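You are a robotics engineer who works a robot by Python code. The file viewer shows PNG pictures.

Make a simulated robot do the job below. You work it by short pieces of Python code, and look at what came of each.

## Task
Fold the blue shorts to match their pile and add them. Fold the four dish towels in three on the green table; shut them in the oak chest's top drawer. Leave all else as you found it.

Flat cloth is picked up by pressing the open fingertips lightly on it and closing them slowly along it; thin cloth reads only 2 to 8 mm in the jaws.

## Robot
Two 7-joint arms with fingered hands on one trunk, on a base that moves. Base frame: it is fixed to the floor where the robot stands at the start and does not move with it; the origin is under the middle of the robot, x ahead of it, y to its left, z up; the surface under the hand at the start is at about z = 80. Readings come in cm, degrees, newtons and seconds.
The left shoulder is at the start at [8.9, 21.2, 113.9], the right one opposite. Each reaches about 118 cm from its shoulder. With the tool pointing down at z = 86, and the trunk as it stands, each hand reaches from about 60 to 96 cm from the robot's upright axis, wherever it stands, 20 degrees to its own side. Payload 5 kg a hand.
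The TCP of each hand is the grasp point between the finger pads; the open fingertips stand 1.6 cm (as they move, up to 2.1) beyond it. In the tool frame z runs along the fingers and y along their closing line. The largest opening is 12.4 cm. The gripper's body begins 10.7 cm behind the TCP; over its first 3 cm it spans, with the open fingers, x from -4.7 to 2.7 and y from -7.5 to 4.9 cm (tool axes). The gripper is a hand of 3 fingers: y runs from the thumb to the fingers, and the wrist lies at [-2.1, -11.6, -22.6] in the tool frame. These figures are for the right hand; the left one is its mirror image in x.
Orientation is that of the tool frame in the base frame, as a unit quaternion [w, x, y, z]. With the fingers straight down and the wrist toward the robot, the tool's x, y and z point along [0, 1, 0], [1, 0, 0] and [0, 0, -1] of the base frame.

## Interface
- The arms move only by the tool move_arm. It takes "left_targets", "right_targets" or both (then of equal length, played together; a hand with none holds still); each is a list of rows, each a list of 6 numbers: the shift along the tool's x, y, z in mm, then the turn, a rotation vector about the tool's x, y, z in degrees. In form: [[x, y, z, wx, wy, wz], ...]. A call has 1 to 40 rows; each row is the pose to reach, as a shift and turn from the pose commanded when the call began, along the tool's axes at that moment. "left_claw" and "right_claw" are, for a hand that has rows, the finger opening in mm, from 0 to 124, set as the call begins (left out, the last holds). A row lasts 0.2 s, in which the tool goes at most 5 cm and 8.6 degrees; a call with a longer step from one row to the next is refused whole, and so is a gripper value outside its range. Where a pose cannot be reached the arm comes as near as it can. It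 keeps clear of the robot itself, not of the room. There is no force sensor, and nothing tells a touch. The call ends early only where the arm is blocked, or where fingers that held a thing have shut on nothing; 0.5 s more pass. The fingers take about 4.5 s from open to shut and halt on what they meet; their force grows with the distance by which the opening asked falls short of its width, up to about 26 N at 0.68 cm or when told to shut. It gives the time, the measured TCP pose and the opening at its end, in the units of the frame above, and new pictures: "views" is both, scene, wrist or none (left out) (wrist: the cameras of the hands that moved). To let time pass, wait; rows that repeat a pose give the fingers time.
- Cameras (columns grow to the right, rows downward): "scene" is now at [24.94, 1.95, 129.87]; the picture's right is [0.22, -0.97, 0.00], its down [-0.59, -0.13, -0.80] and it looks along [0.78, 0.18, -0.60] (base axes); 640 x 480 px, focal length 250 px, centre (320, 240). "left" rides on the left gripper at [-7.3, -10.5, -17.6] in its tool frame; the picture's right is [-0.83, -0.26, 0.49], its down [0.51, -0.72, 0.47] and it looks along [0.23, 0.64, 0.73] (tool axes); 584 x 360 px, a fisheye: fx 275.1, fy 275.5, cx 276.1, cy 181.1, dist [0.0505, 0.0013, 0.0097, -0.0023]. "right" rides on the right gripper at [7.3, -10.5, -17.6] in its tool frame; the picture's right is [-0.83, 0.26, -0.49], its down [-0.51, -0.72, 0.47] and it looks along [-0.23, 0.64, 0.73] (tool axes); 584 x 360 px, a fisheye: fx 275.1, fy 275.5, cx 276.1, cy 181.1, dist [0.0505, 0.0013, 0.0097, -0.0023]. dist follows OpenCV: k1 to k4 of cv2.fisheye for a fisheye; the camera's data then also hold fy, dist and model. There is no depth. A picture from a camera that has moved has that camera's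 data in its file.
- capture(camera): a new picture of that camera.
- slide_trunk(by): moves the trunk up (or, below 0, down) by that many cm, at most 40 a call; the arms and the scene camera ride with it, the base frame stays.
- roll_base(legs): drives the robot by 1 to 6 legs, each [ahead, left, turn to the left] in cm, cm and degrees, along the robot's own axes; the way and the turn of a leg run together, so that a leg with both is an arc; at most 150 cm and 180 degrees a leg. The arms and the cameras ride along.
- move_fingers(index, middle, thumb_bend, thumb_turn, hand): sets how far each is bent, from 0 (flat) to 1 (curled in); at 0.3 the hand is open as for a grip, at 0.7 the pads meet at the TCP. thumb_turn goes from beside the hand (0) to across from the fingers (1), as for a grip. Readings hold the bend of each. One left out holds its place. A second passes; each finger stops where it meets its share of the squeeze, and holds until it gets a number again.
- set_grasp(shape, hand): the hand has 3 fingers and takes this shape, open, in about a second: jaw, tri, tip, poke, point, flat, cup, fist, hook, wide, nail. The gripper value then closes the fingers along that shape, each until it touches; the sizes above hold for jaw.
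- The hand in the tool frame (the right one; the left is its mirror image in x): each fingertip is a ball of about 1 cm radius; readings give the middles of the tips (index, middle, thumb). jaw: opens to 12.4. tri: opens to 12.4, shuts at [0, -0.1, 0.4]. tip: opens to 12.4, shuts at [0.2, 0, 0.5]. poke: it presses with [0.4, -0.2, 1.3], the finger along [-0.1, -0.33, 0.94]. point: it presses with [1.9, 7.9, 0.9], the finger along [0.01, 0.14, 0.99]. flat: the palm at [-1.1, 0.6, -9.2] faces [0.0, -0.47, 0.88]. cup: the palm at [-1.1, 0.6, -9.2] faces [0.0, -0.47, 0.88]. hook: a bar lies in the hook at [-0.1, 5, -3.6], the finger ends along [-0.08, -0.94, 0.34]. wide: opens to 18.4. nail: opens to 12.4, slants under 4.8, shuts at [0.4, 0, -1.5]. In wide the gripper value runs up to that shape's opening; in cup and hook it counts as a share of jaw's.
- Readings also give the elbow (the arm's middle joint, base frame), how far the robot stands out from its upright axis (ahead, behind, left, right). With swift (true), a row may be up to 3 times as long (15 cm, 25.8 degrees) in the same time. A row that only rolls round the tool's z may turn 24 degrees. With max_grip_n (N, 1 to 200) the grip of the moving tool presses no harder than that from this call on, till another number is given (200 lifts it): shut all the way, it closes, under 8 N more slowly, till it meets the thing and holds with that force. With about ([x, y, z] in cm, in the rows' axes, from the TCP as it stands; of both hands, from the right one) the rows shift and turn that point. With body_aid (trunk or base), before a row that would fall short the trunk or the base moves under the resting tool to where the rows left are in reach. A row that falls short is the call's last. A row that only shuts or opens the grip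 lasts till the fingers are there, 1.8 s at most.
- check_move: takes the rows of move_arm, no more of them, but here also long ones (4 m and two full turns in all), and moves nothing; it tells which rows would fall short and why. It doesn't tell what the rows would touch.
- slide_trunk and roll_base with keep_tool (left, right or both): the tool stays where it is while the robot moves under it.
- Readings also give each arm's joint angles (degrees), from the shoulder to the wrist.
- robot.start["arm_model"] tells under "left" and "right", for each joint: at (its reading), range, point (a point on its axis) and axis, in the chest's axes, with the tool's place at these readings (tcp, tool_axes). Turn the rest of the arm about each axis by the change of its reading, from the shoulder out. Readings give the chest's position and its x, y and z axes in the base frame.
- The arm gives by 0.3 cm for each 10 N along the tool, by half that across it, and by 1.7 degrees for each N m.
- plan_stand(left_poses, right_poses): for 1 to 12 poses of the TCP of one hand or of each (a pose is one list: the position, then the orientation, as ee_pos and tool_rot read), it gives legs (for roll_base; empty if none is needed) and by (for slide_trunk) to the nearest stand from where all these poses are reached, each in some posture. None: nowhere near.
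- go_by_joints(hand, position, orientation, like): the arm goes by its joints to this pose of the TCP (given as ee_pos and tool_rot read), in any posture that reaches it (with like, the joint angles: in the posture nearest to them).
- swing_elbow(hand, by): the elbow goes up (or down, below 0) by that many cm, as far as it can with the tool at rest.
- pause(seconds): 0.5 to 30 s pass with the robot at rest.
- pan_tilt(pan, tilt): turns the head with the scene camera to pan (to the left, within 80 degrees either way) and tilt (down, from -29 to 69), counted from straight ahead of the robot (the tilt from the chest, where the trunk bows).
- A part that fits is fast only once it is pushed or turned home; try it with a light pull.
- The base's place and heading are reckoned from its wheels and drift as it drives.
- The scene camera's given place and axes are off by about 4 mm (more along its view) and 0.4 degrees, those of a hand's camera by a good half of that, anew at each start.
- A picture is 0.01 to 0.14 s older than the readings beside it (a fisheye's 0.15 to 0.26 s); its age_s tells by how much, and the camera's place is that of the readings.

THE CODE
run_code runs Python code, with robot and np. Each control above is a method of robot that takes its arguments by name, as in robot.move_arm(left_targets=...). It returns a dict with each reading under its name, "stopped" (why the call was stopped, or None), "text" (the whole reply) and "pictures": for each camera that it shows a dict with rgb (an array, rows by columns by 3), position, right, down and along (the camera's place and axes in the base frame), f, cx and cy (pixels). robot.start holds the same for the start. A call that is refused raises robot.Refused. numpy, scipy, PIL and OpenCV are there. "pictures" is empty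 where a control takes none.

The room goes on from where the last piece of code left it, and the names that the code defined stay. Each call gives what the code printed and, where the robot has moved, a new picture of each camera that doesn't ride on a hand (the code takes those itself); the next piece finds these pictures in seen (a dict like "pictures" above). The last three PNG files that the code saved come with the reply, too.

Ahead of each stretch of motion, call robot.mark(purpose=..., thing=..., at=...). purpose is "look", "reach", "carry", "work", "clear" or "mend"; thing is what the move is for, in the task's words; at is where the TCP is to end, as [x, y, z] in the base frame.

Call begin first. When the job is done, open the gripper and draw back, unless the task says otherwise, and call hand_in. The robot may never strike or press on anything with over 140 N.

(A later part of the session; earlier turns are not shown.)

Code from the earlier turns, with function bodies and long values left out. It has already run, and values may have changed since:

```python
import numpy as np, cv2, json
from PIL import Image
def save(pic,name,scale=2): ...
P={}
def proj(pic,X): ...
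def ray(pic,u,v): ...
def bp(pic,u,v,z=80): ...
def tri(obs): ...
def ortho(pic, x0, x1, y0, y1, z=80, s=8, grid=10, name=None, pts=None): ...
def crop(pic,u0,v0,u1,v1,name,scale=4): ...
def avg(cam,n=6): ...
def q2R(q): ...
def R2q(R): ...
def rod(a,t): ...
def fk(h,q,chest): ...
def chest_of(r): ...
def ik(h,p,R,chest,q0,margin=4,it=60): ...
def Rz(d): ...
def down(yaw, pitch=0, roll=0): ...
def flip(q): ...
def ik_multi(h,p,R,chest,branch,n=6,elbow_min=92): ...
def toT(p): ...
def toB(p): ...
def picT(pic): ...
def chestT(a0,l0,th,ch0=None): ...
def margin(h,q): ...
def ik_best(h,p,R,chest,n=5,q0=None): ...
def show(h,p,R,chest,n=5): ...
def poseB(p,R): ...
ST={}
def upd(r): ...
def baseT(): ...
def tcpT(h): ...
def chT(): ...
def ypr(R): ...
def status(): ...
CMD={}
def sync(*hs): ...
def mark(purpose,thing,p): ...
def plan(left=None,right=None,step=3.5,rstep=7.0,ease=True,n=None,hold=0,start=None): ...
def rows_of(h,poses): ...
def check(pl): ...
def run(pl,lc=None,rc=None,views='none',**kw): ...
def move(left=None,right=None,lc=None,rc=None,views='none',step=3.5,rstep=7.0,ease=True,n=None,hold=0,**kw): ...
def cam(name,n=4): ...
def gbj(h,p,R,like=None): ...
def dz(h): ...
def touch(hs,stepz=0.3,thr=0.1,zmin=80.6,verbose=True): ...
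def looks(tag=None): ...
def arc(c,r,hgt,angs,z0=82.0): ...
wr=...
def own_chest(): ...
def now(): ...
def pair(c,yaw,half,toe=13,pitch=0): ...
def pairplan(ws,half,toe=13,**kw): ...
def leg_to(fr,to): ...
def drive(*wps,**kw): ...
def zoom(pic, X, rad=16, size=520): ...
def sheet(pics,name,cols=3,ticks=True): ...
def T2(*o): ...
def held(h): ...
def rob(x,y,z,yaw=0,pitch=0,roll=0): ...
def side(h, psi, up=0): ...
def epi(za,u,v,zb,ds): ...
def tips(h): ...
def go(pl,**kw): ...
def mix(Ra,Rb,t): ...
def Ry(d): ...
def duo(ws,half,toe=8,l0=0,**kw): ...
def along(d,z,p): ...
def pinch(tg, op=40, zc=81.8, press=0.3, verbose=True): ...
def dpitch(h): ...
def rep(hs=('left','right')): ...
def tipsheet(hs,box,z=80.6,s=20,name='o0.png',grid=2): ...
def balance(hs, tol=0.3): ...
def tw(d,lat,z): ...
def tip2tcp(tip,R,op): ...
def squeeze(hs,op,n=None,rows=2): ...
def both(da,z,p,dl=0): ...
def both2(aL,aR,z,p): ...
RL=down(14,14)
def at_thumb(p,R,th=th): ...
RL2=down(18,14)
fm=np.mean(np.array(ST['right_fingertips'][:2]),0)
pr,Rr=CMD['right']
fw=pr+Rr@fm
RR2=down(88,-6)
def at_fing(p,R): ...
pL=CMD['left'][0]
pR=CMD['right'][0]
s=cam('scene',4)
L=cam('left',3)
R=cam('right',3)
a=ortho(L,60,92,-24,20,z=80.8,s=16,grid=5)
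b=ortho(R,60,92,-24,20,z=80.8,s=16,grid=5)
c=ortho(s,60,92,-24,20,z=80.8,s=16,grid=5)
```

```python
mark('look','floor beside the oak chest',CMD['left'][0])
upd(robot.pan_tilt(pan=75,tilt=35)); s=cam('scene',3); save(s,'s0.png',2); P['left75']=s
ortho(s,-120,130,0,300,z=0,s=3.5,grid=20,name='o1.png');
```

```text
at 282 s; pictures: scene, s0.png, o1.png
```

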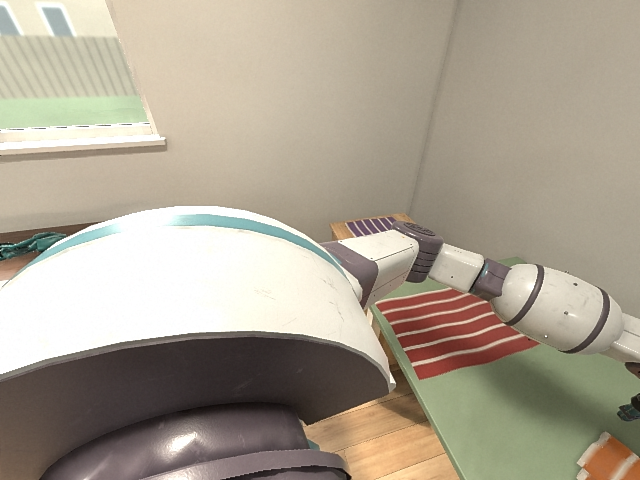

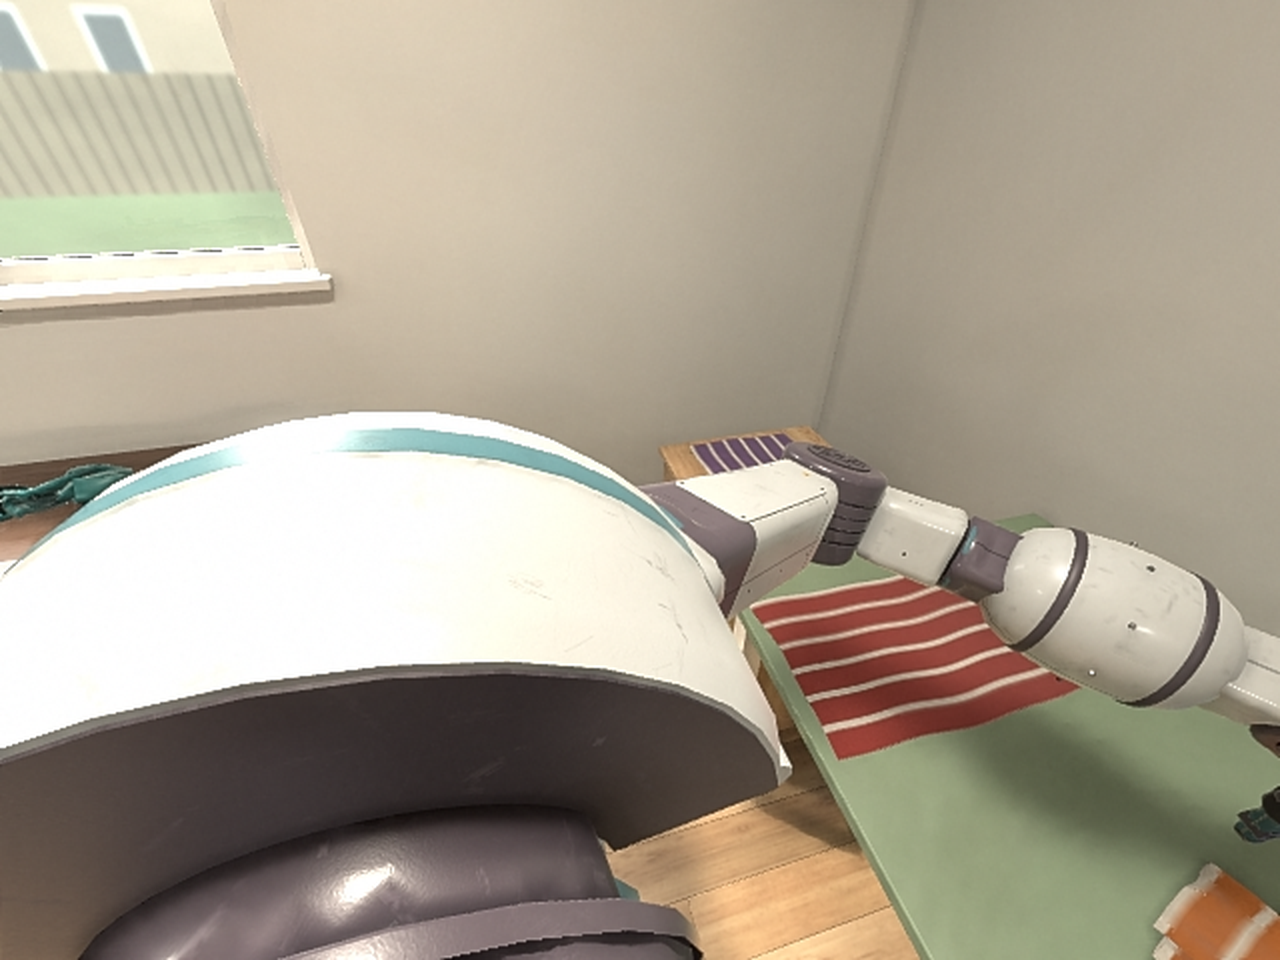

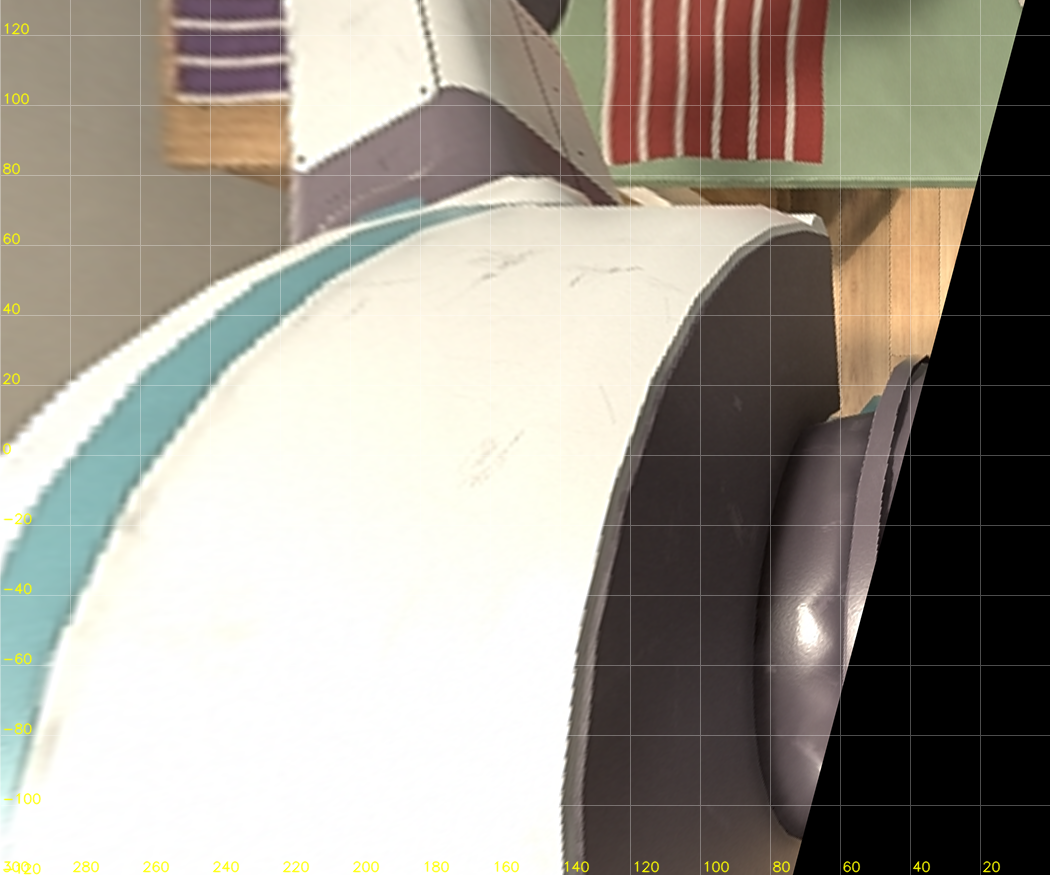

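```python
print(list(P.keys()))
p=np.array(s['position']); d=ray(s,410,212); c=p+d*(122-p[0])/d[0]; print('corner',c)
for uv in [(0,232),(100,222)]:
    d=ray(s,*uv); print('brown back edge on wall',p+d*(c[1]-3-p[1])/d[1])
for z in (45,60,75): print(z,bp(s,0,280,z),bp(s,100,222,z))
ims=[]
for k in P:
    q=P[k]
    if isinstance(q,dict) and 'rgb' in q and q['rgb'].shape[0]==480:
        al=np.array(q['along']); print(k,np.round(q['position'],0),round(np.degrees(np.arctan2(al[1],al[0]))),round(np.degrees(np.arcsin(-al[2]))))
save(P['sL'],'sL.png',2)
```

```text
['s0', 'sL', 'sR', 'l0', 'r0', 'sD', 's1', 'l1', 'r1', 's2', 'f1S', 'f1L', 'f1R', 'f2S', 'g1S', 'g1L', 'g1R', 'left75']
corner [122.         161.41848336  58.3471196 ]
brown back edge on wall [-128.54786596  158.41848336   83.1096907 ]
brown back edge on wall [-83.09408874 158.41848336  82.25712959]
45 [-158.1970457  169.7542675   45.       ] [-128.73735363  234.9061467    45.        ]
60 [-135.81442023  147.8199432    60.        ] [-110.36103262  204.11163938   60.        ]
75 [-113.43179477  125.8856189    75.        ] [-91.98471161 173.31713205  75.        ]
s0 [ 25.   2. 130.] 13 37
sL [ 20.   8. 130.] 65 35
sR [ 22.  -6. 129.] -45 40
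sD [ 22.  -0. 126.] 0 66
s1 [ 28.  -1. 137.] 0 66
s2 [ 28.  -1. 137.] 0 66
f1S [ 28.  -1. 137.] 0 66
f2S [ 21.  -8. 137.] 0 66
g1S [ 20. -28. 137.] -38 66
left75 [  6.   8. 155.] 75 35
at 282 s; pictures: sL.png
```

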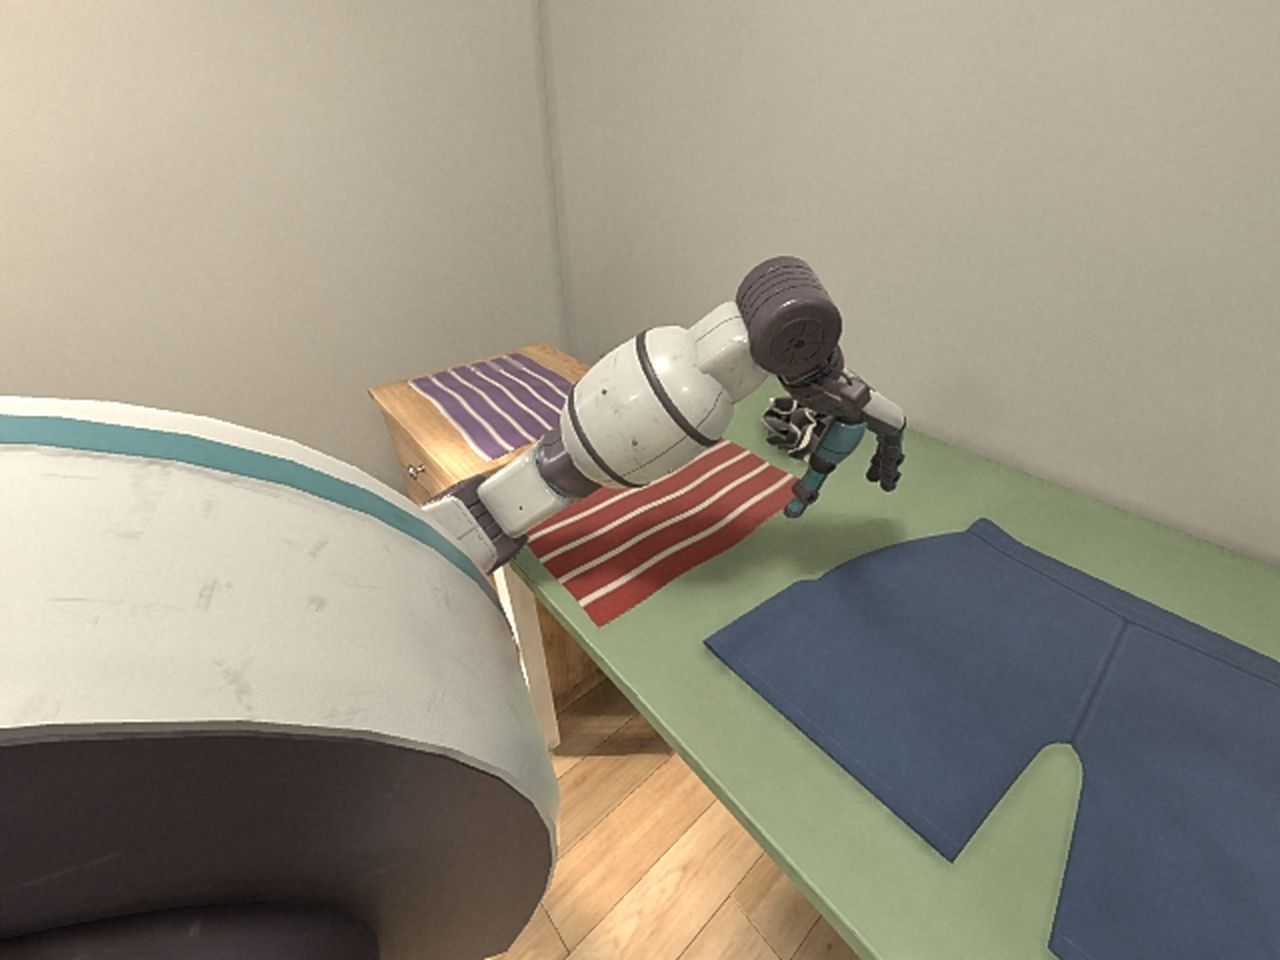

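```python
mark('reach','red dish towel',(68,62,92))
upd(robot.pan_tilt(pan=0,tilt=46))
drive((-12,50,0)); status()
s=cam('scene',4); L=cam('left',3); R=cam('right',3); save(s,'s0.png',2)
a=ortho(L,40,95,28,72,z=80.3,s=12,grid=5); b=ortho(R,40,95,28,72,z=80.3,s=12,grid=5); c=ortho(s,40,95,28,72,z=80.3,s=12,grid=5)
Image.fromarray(np.hstack([a,b,c])).save('o1.png'); wr(L,R,'w0.png')
```

```text
t 289.4 base [-12.0, 49.1, 0.6] chest [-12.7, 49.2, 137.2] bow 9.7 travel [-55.1, 1.2] stopped None
   left [68.1, 62.27, 91.84] [-2.5, 0.3, -0.0] w 3.97 q [74, 36, -79, 88, 39, -61, 57] elbow [26, 96, 120]
  right [68.32, 38.07, 91.79] [3.5, 0.1, -0.2] w 4.05 q [96, 34, -112, 88, 48, -48, 74] elbow [31, 4, 133]
at 289 s; pictures: scene, s0.png, o1.png, w0.png
```

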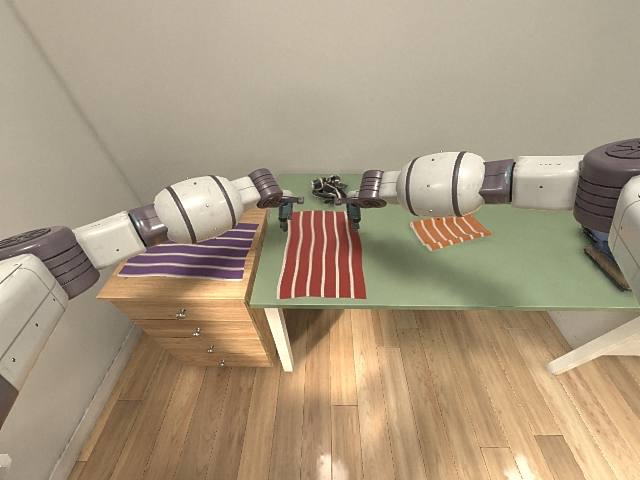

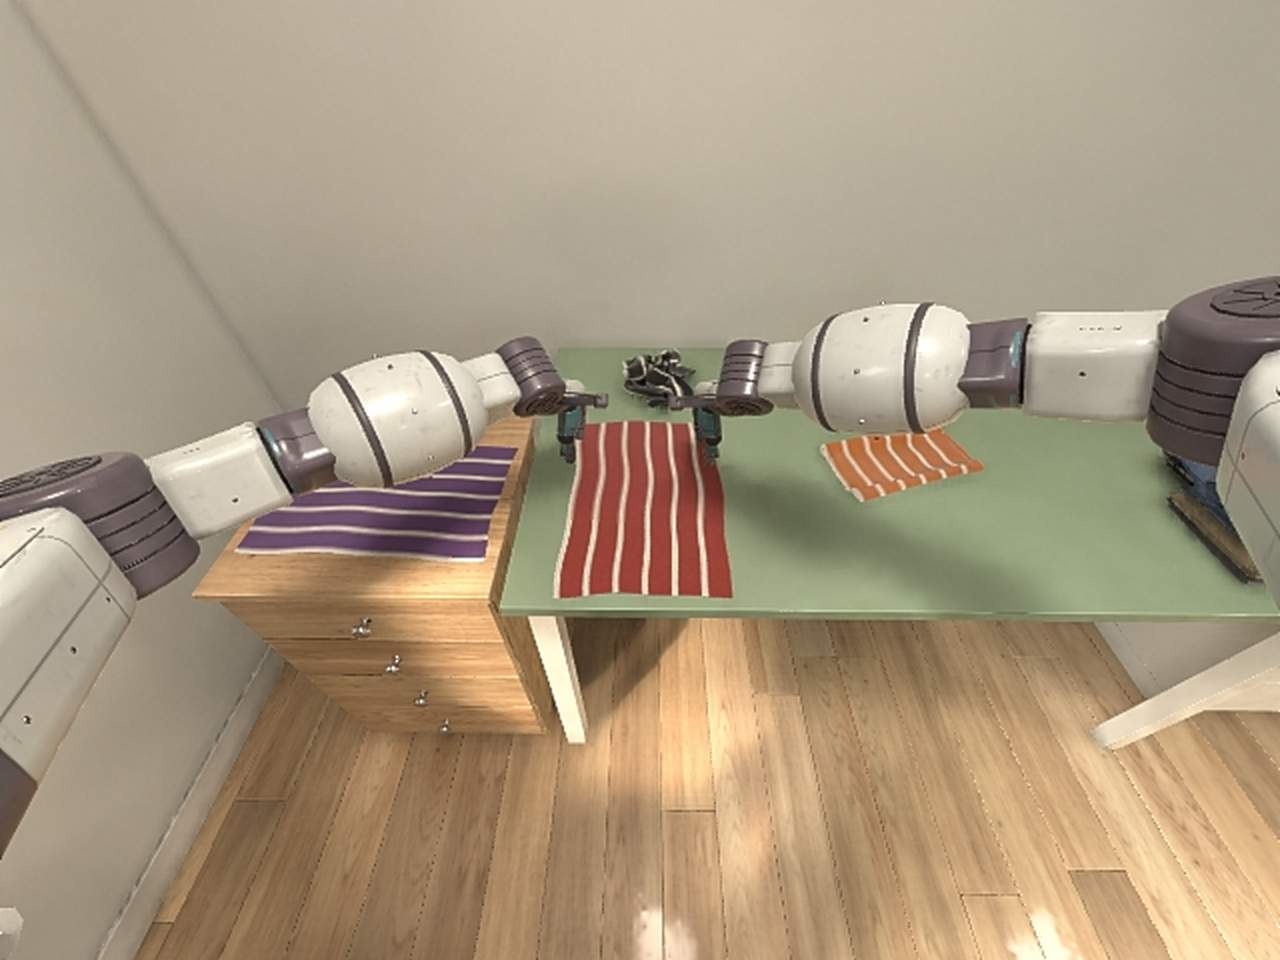

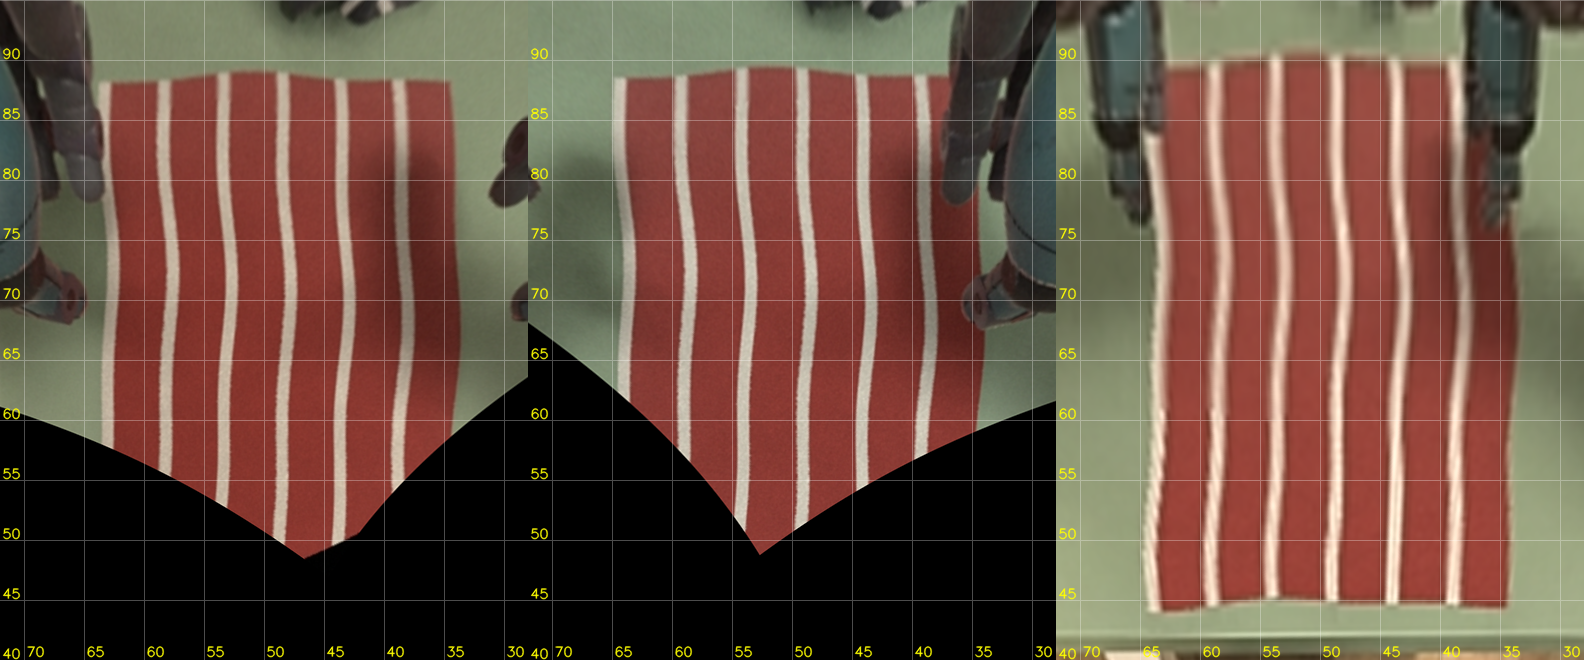

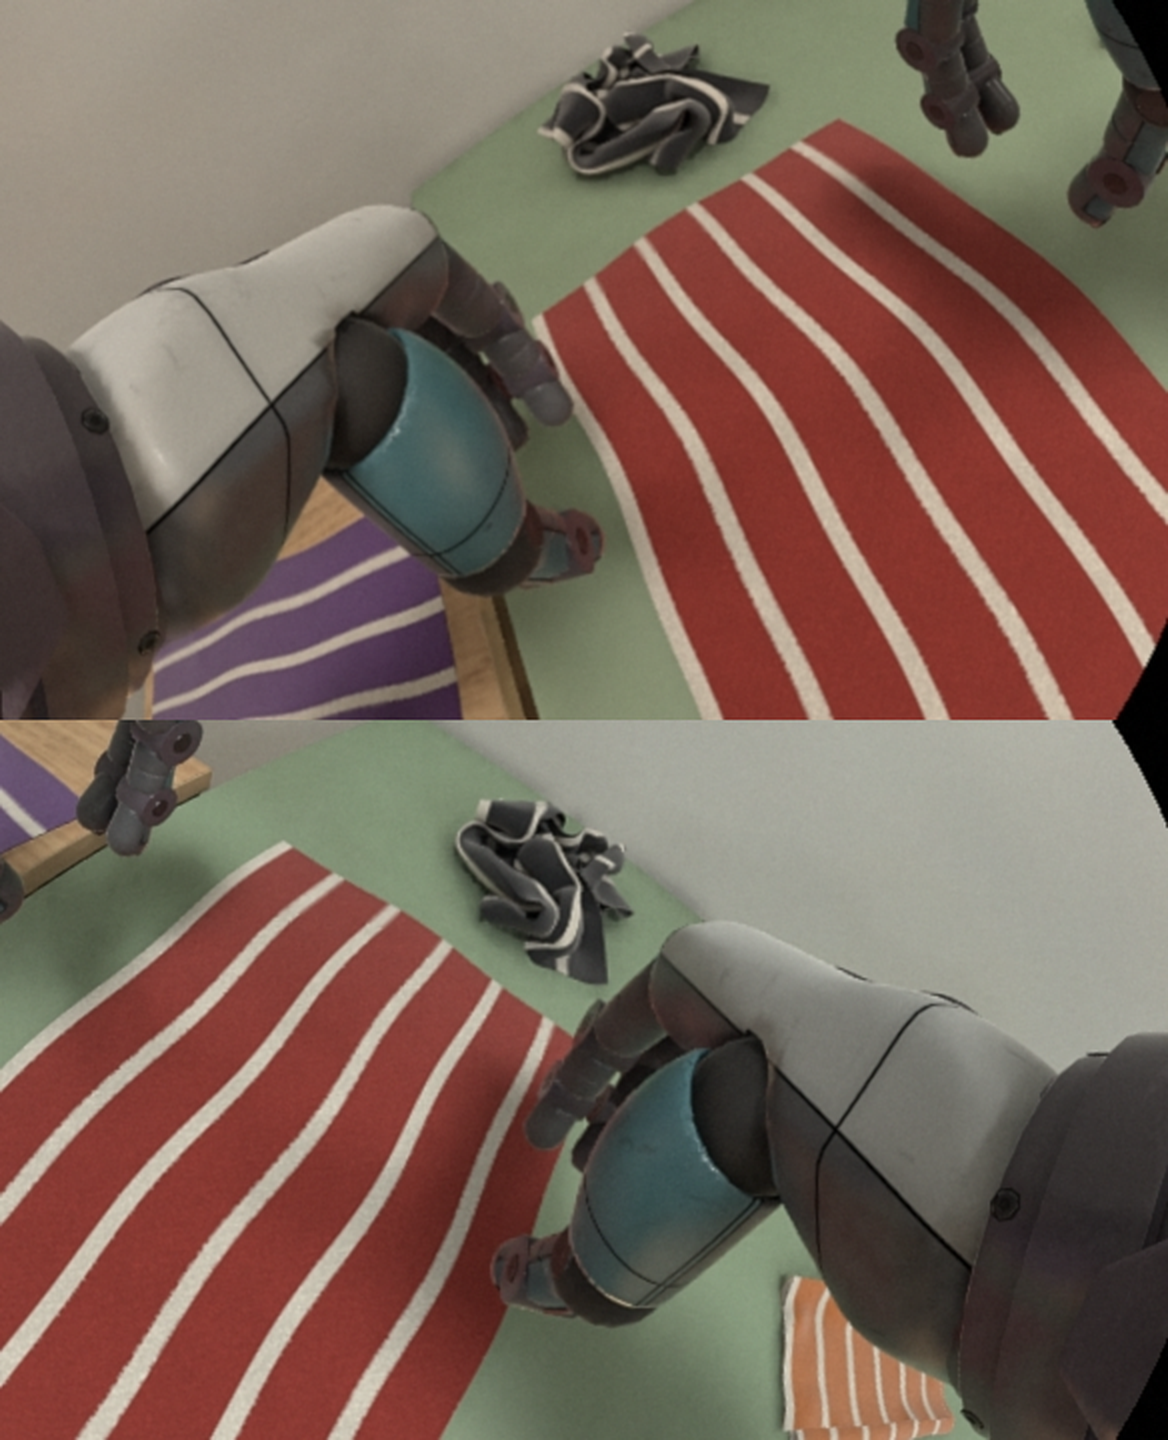

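```python
P['redS']=s; P['redL']=L; P['redR']=R
gl=np.array([73.3,60.3,81.25]); gr=np.array([73.6,37.3,81.5])
RL=down(-2,-0.2); RR=down(2,-0.2)
mark('reach','red dish towel',gl)
print(go(plan(left=[(gl+[-0.5,0,3.5],RL),(gl+[0,0,0.8],RL),(gl,RL)],right=[(gr+[-0.5,0,3.5],RR),(gr+[0,0,0.8],RR),(gr,RR)],step=2.5),lc=40,rc=40)); rep(); print(tips('left'),tips('right'))
```

```text
dev left [-0.02 -0.01  0.35]
  dev right [0.02 0.07 0.38]
True
    left z 81.60 dz 0.35 dpitch 0.32 w 3.99 tips y,z [(3.03, 0.53), (2.9, 0.49), (-3.11, 0.33)]
    right z 81.88 dz 0.38 dpitch 0.20 w 4.08 tips y,z [(3.04, 0.47), (3.03, 0.42), (-3.1, 0.42)]
[[76.27871992 59.43937504 81.08094602]
 [76.23341513 61.79273103 81.10669595]
 [70.16683699 60.34132007 81.26365393]] [[76.62639286 38.40085059 81.41      ]
 [76.70434265 35.81200455 81.46      ]
 [70.52354913 37.20293641 81.46      ]]
at 291 s; pictures: scene
```

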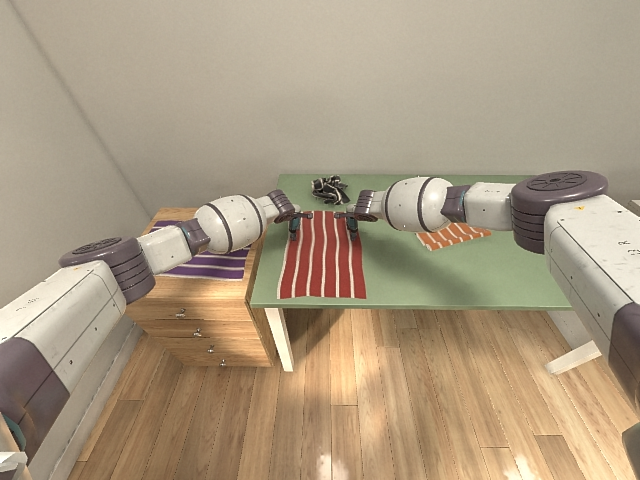

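```python
mark('work','red dish towel',gl)
squeeze(('left','right'),20,6); rep()
L=cam('left',2); R=cam('right',2); wr(L,R,'w0.png')
```

```text
dev left [-0.07 -0.05  0.25]
  dev right [0.06 0.12 0.28]
    left z 81.50 dz 0.25 dpitch 0.00 w 1.93 tips y,z [(1.31, 0.44), (1.68, 0.29), (-1.7, 0.31)]
    right z 81.78 dz 0.28 dpitch 0.20 w 1.93 tips y,z [(1.29, 0.42), (1.83, 0.39), (-1.55, 0.18)]
at 293 s; pictures: scene, w0.png
```

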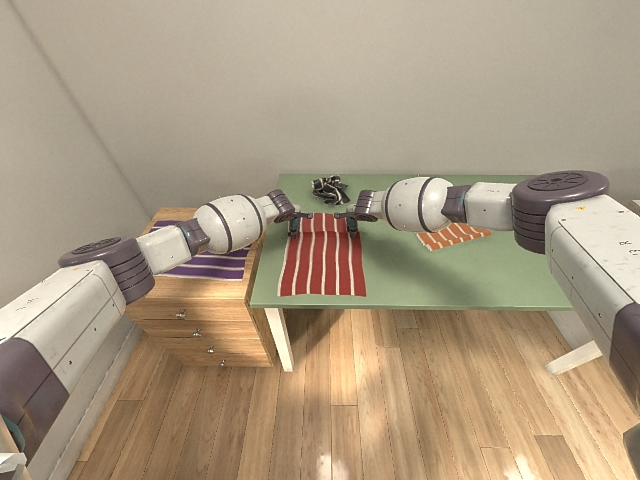

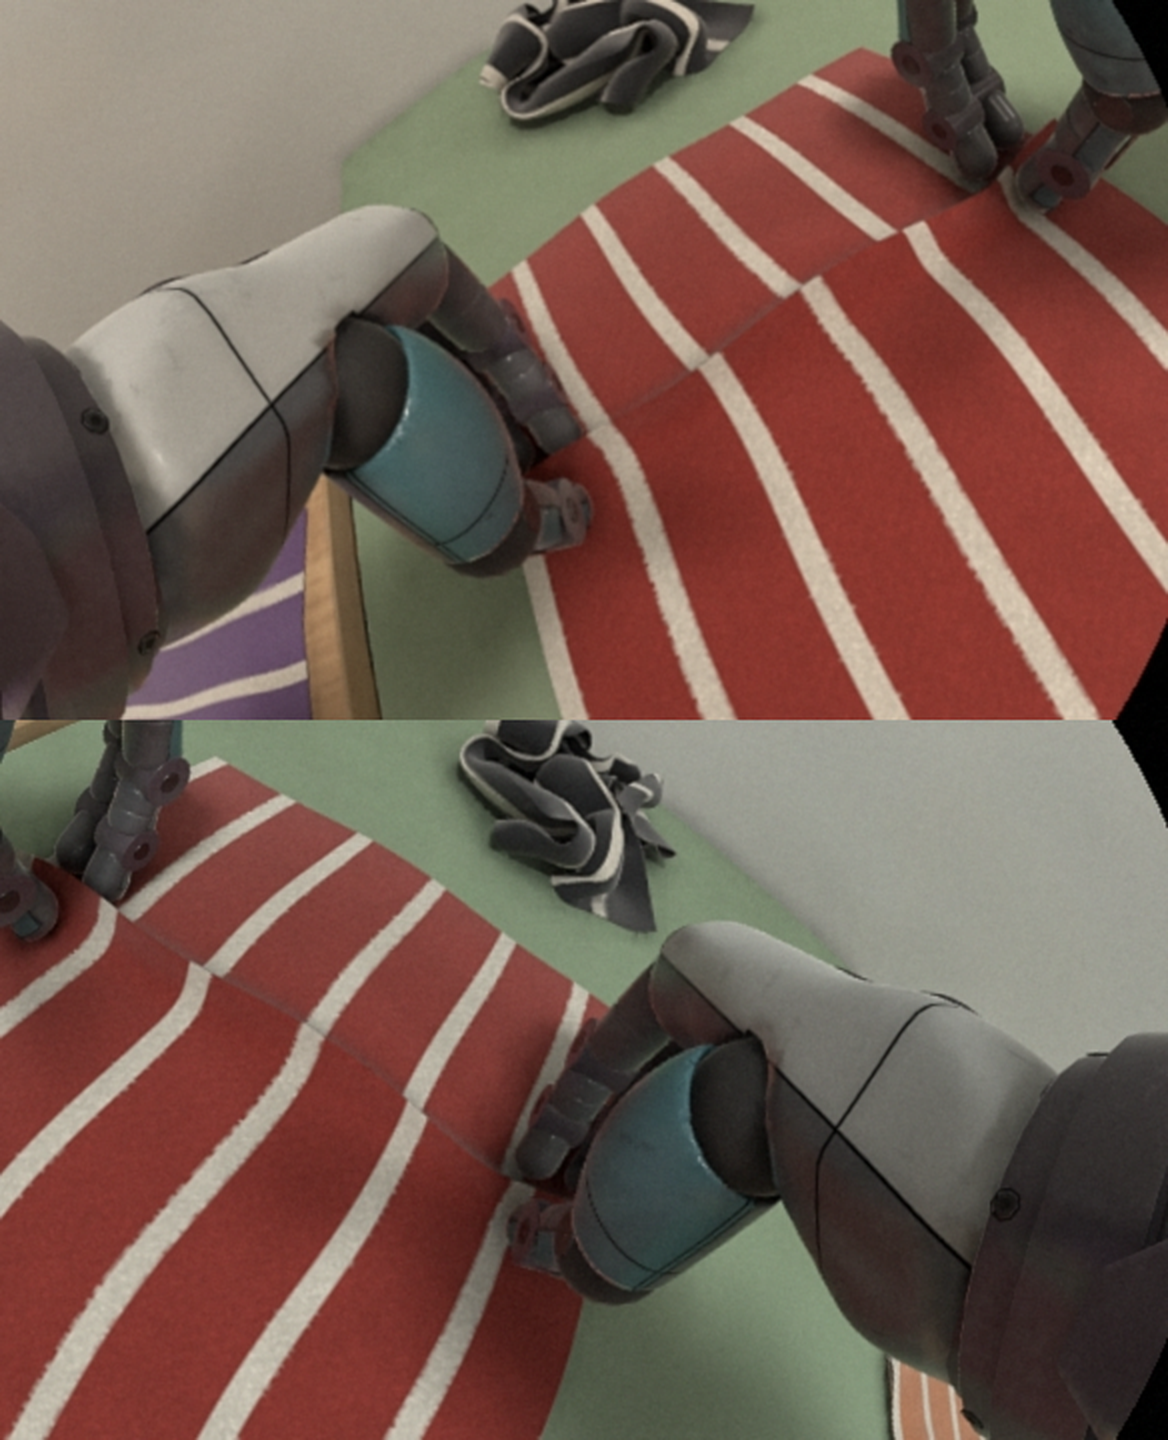

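```python
squeeze(('left','right'),0,200); rep(); print(held('left'),held('right'))
s=cam('scene',4); L=cam('left',3); R=cam('right',3)
a=ortho(L,40,95,28,72,z=80.3,s=12,grid=5); b=ortho(R,40,95,28,72,z=80.3,s=12,grid=5); c=ortho(s,40,95,28,72,z=80.3,s=12,grid=5)
Image.fromarray(np.hstack([a,b,c])).save('o1.png'); wr(L,R,'w0.png')
```

```text
dev left [-0.02 -0.16  0.29]
  dev right [0.04 0.2  0.41]
    left z 81.54 dz 0.29 dpitch 0.23 w 0.16 tips y,z [(0.83, 0.54), (0.35, 0.14), (-0.88, 0.23)]
    right z 81.91 dz 0.41 dpitch 0.02 w 0.00 tips y,z [(0.58, 0.54), (0.68, 0.57), (-1.21, 0.42)]
1.47 1.84
at 295 s; pictures: scene, o1.png, w0.png
```

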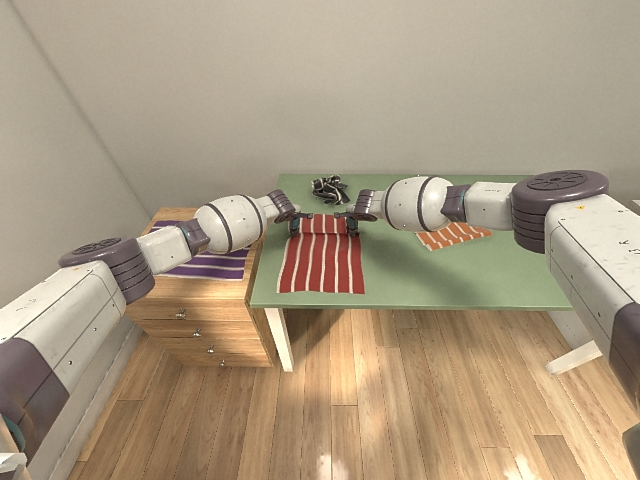

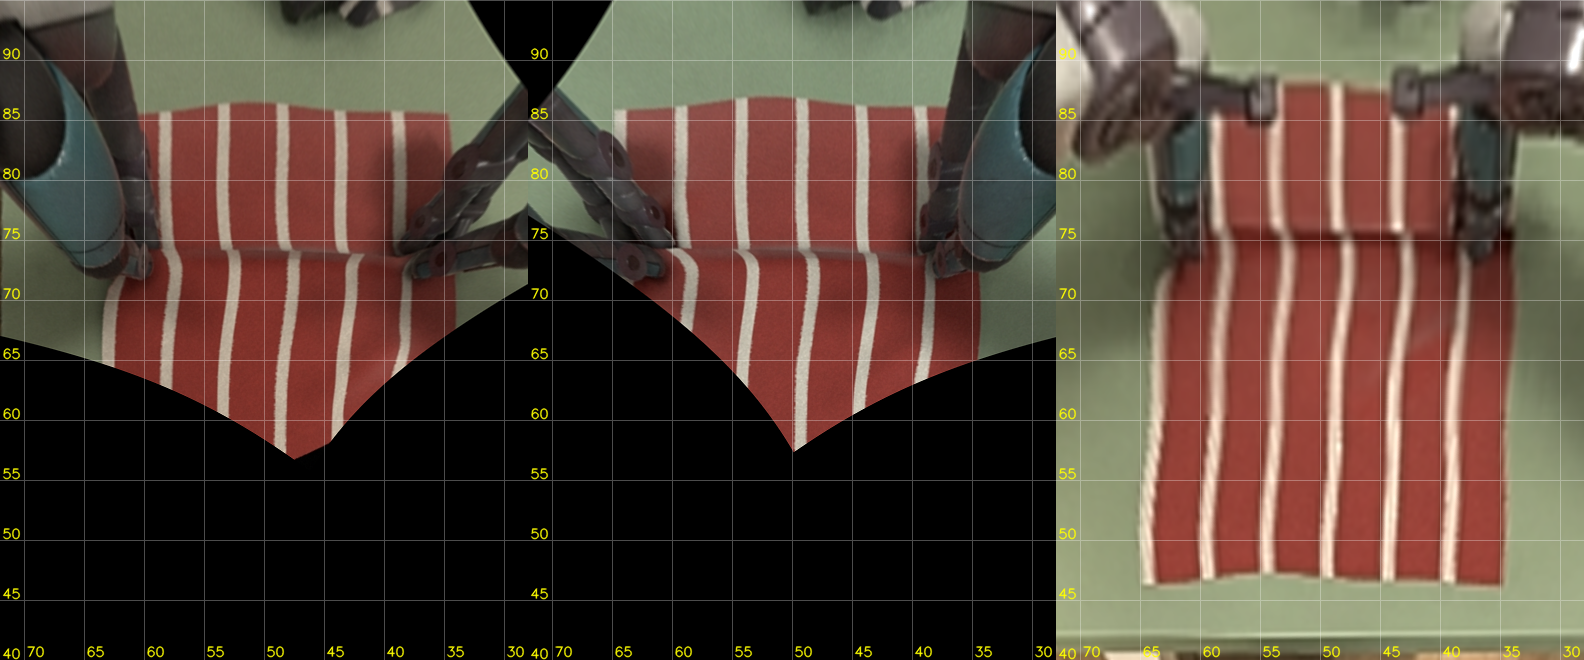

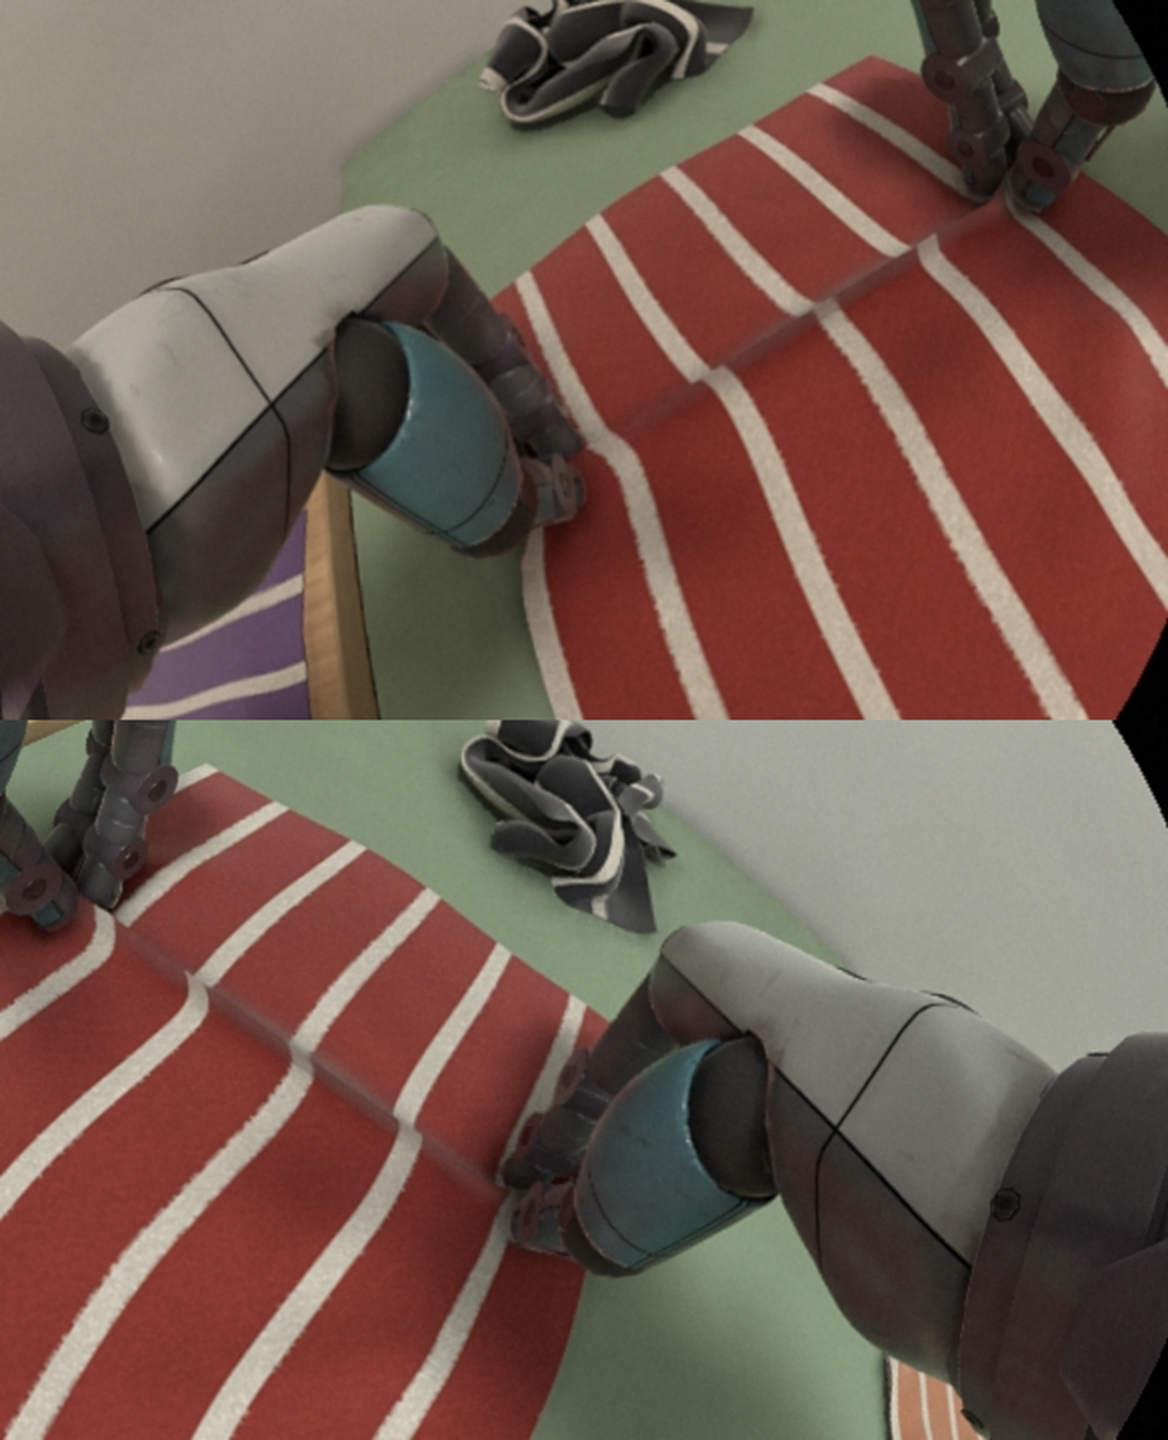

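```python
def zf(a,z,p,dl): return (np.array([a,60.3+dl,z]),down(-2,p)),(np.array([a+0.2,37.1+dl,z+0.2]),down(2,p))
W=[zf(71.8,86,0,0.1),zf(66.5,91.5,8,0.4),zf(59,92.8,20,0.7),zf(52,90,30,1.0),zf(48.0,86,36,1.2)]
pl=plan(left=[w[0] for w in W],right=[w[1] for w in W],step=2.6)
W2=W+[zf(46.5,83.2,38,1.2)]
print(check(plan(left=[w[0] for w in W2],right=[w[1] for w in W2],step=2.6)))
```

```text
every row is in reach
left fingertips at the last pose, as now bent (base frame): [[29.6, 71.3, 83.4], [28.7, 73.2, 83.3], [28.1, 71.5, 82.5]]
right fingertips at the last pose, as now bent (base frame): [[35.4, 50.5, 83.2], [36.2, 47.9, 83.3], [34.3, 49.0, 82.4]]
at 295 s; pictures: scene
```

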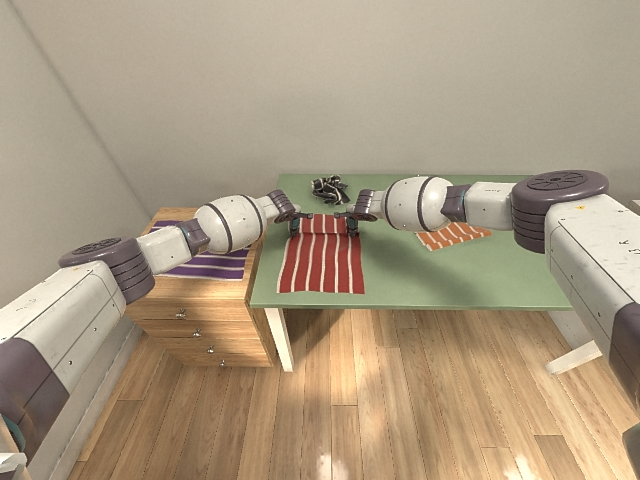

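```python
mark('work','red dish towel',W[-1][0][0])
print(go(pl)); print(held('left'),held('right')); status()
s=cam('scene',4); L=cam('left',3); R=cam('right',3)
a=ortho(L,38,78,28,72,z=80.5,s=12,grid=5); b=ortho(R,38,78,28,72,z=80.5,s=12,grid=5); c=ortho(s,38,78,28,72,z=80.3,s=12,grid=5)
Image.fromarray(np.hstack([a,b,c])).save('o1.png'); wr(L,R,'w0.png')
```

```text
True
1.49 1.84
t 298.6 base [-12.0, 49.1, 0.6] chest [-12.7, 49.2, 137.2] bow 9.7 travel [-55.1, 1.2] stopped None
   left [47.94, 61.51, 86.01] [-1.9, 35.9, -0.1] w 0.08 q [46, 48, -83, 118, -33, -67, 96] elbow [10, 104, 110]
  right [48.22, 38.37, 86.26] [1.9, 36.2, 0.0] w 0.0 q [73, 45, -115, 118, -28, -79, 114] elbow [21, -3, 119]
at 299 s; pictures: scene, o1.png, w0.png
```

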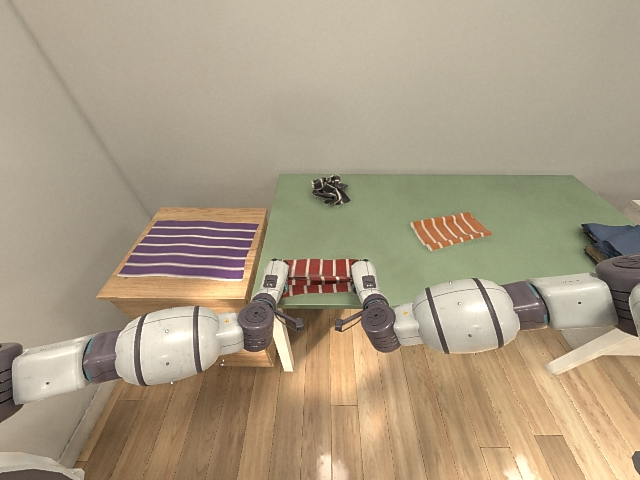

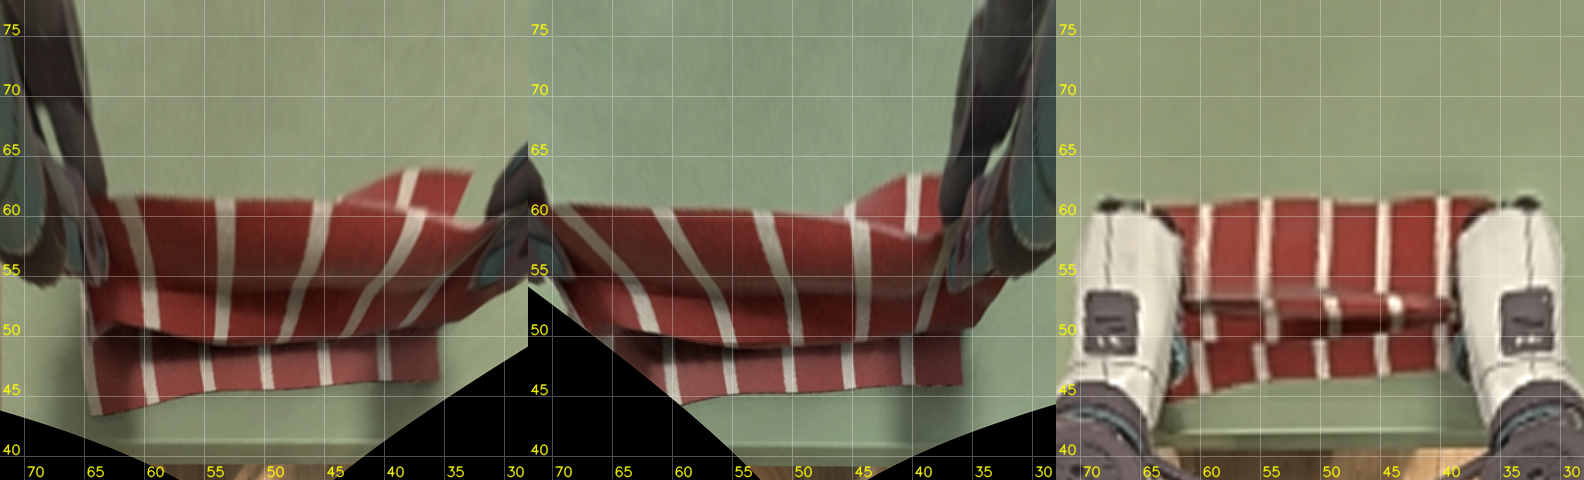

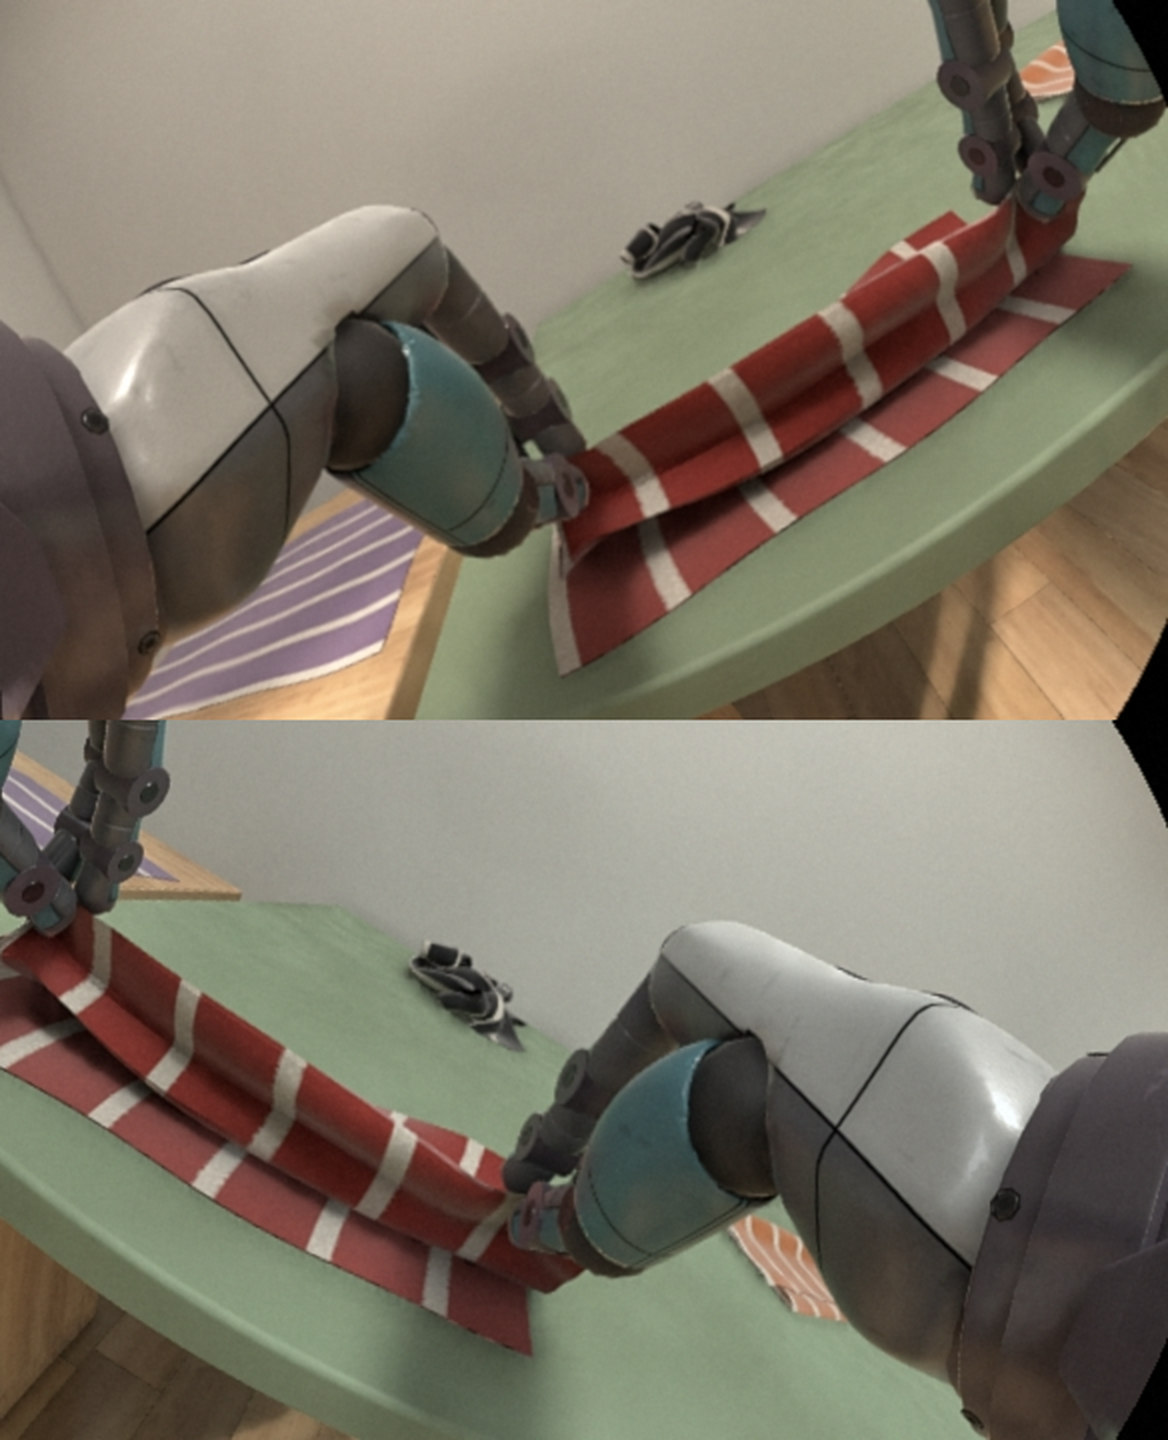

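```python
L=cam('left',6); R=cam('right',6); s=cam('scene',6)
Z=[zoom(L,(50,62,83),7),zoom(L,(51,37,83),9),zoom(s,(52,50,82),18),zoom(R,(50,62,83),9),zoom(R,(50,38,83),7),zoom(R,(50,50,83),9)]
for q in Z: q['rgb']=np.clip((q['rgb']/255.)**0.65*255,0,255).astype(np.uint8)
Z.append(zoom(L,(50,50,83),9)); Z[-1]['rgb']=np.clip((Z[-1]['rgb']/255.)**0.65*255,0,255).astype(np.uint8)
sheet(Z,'z.png')
```

```text
at 299 s; pictures: z.png
```

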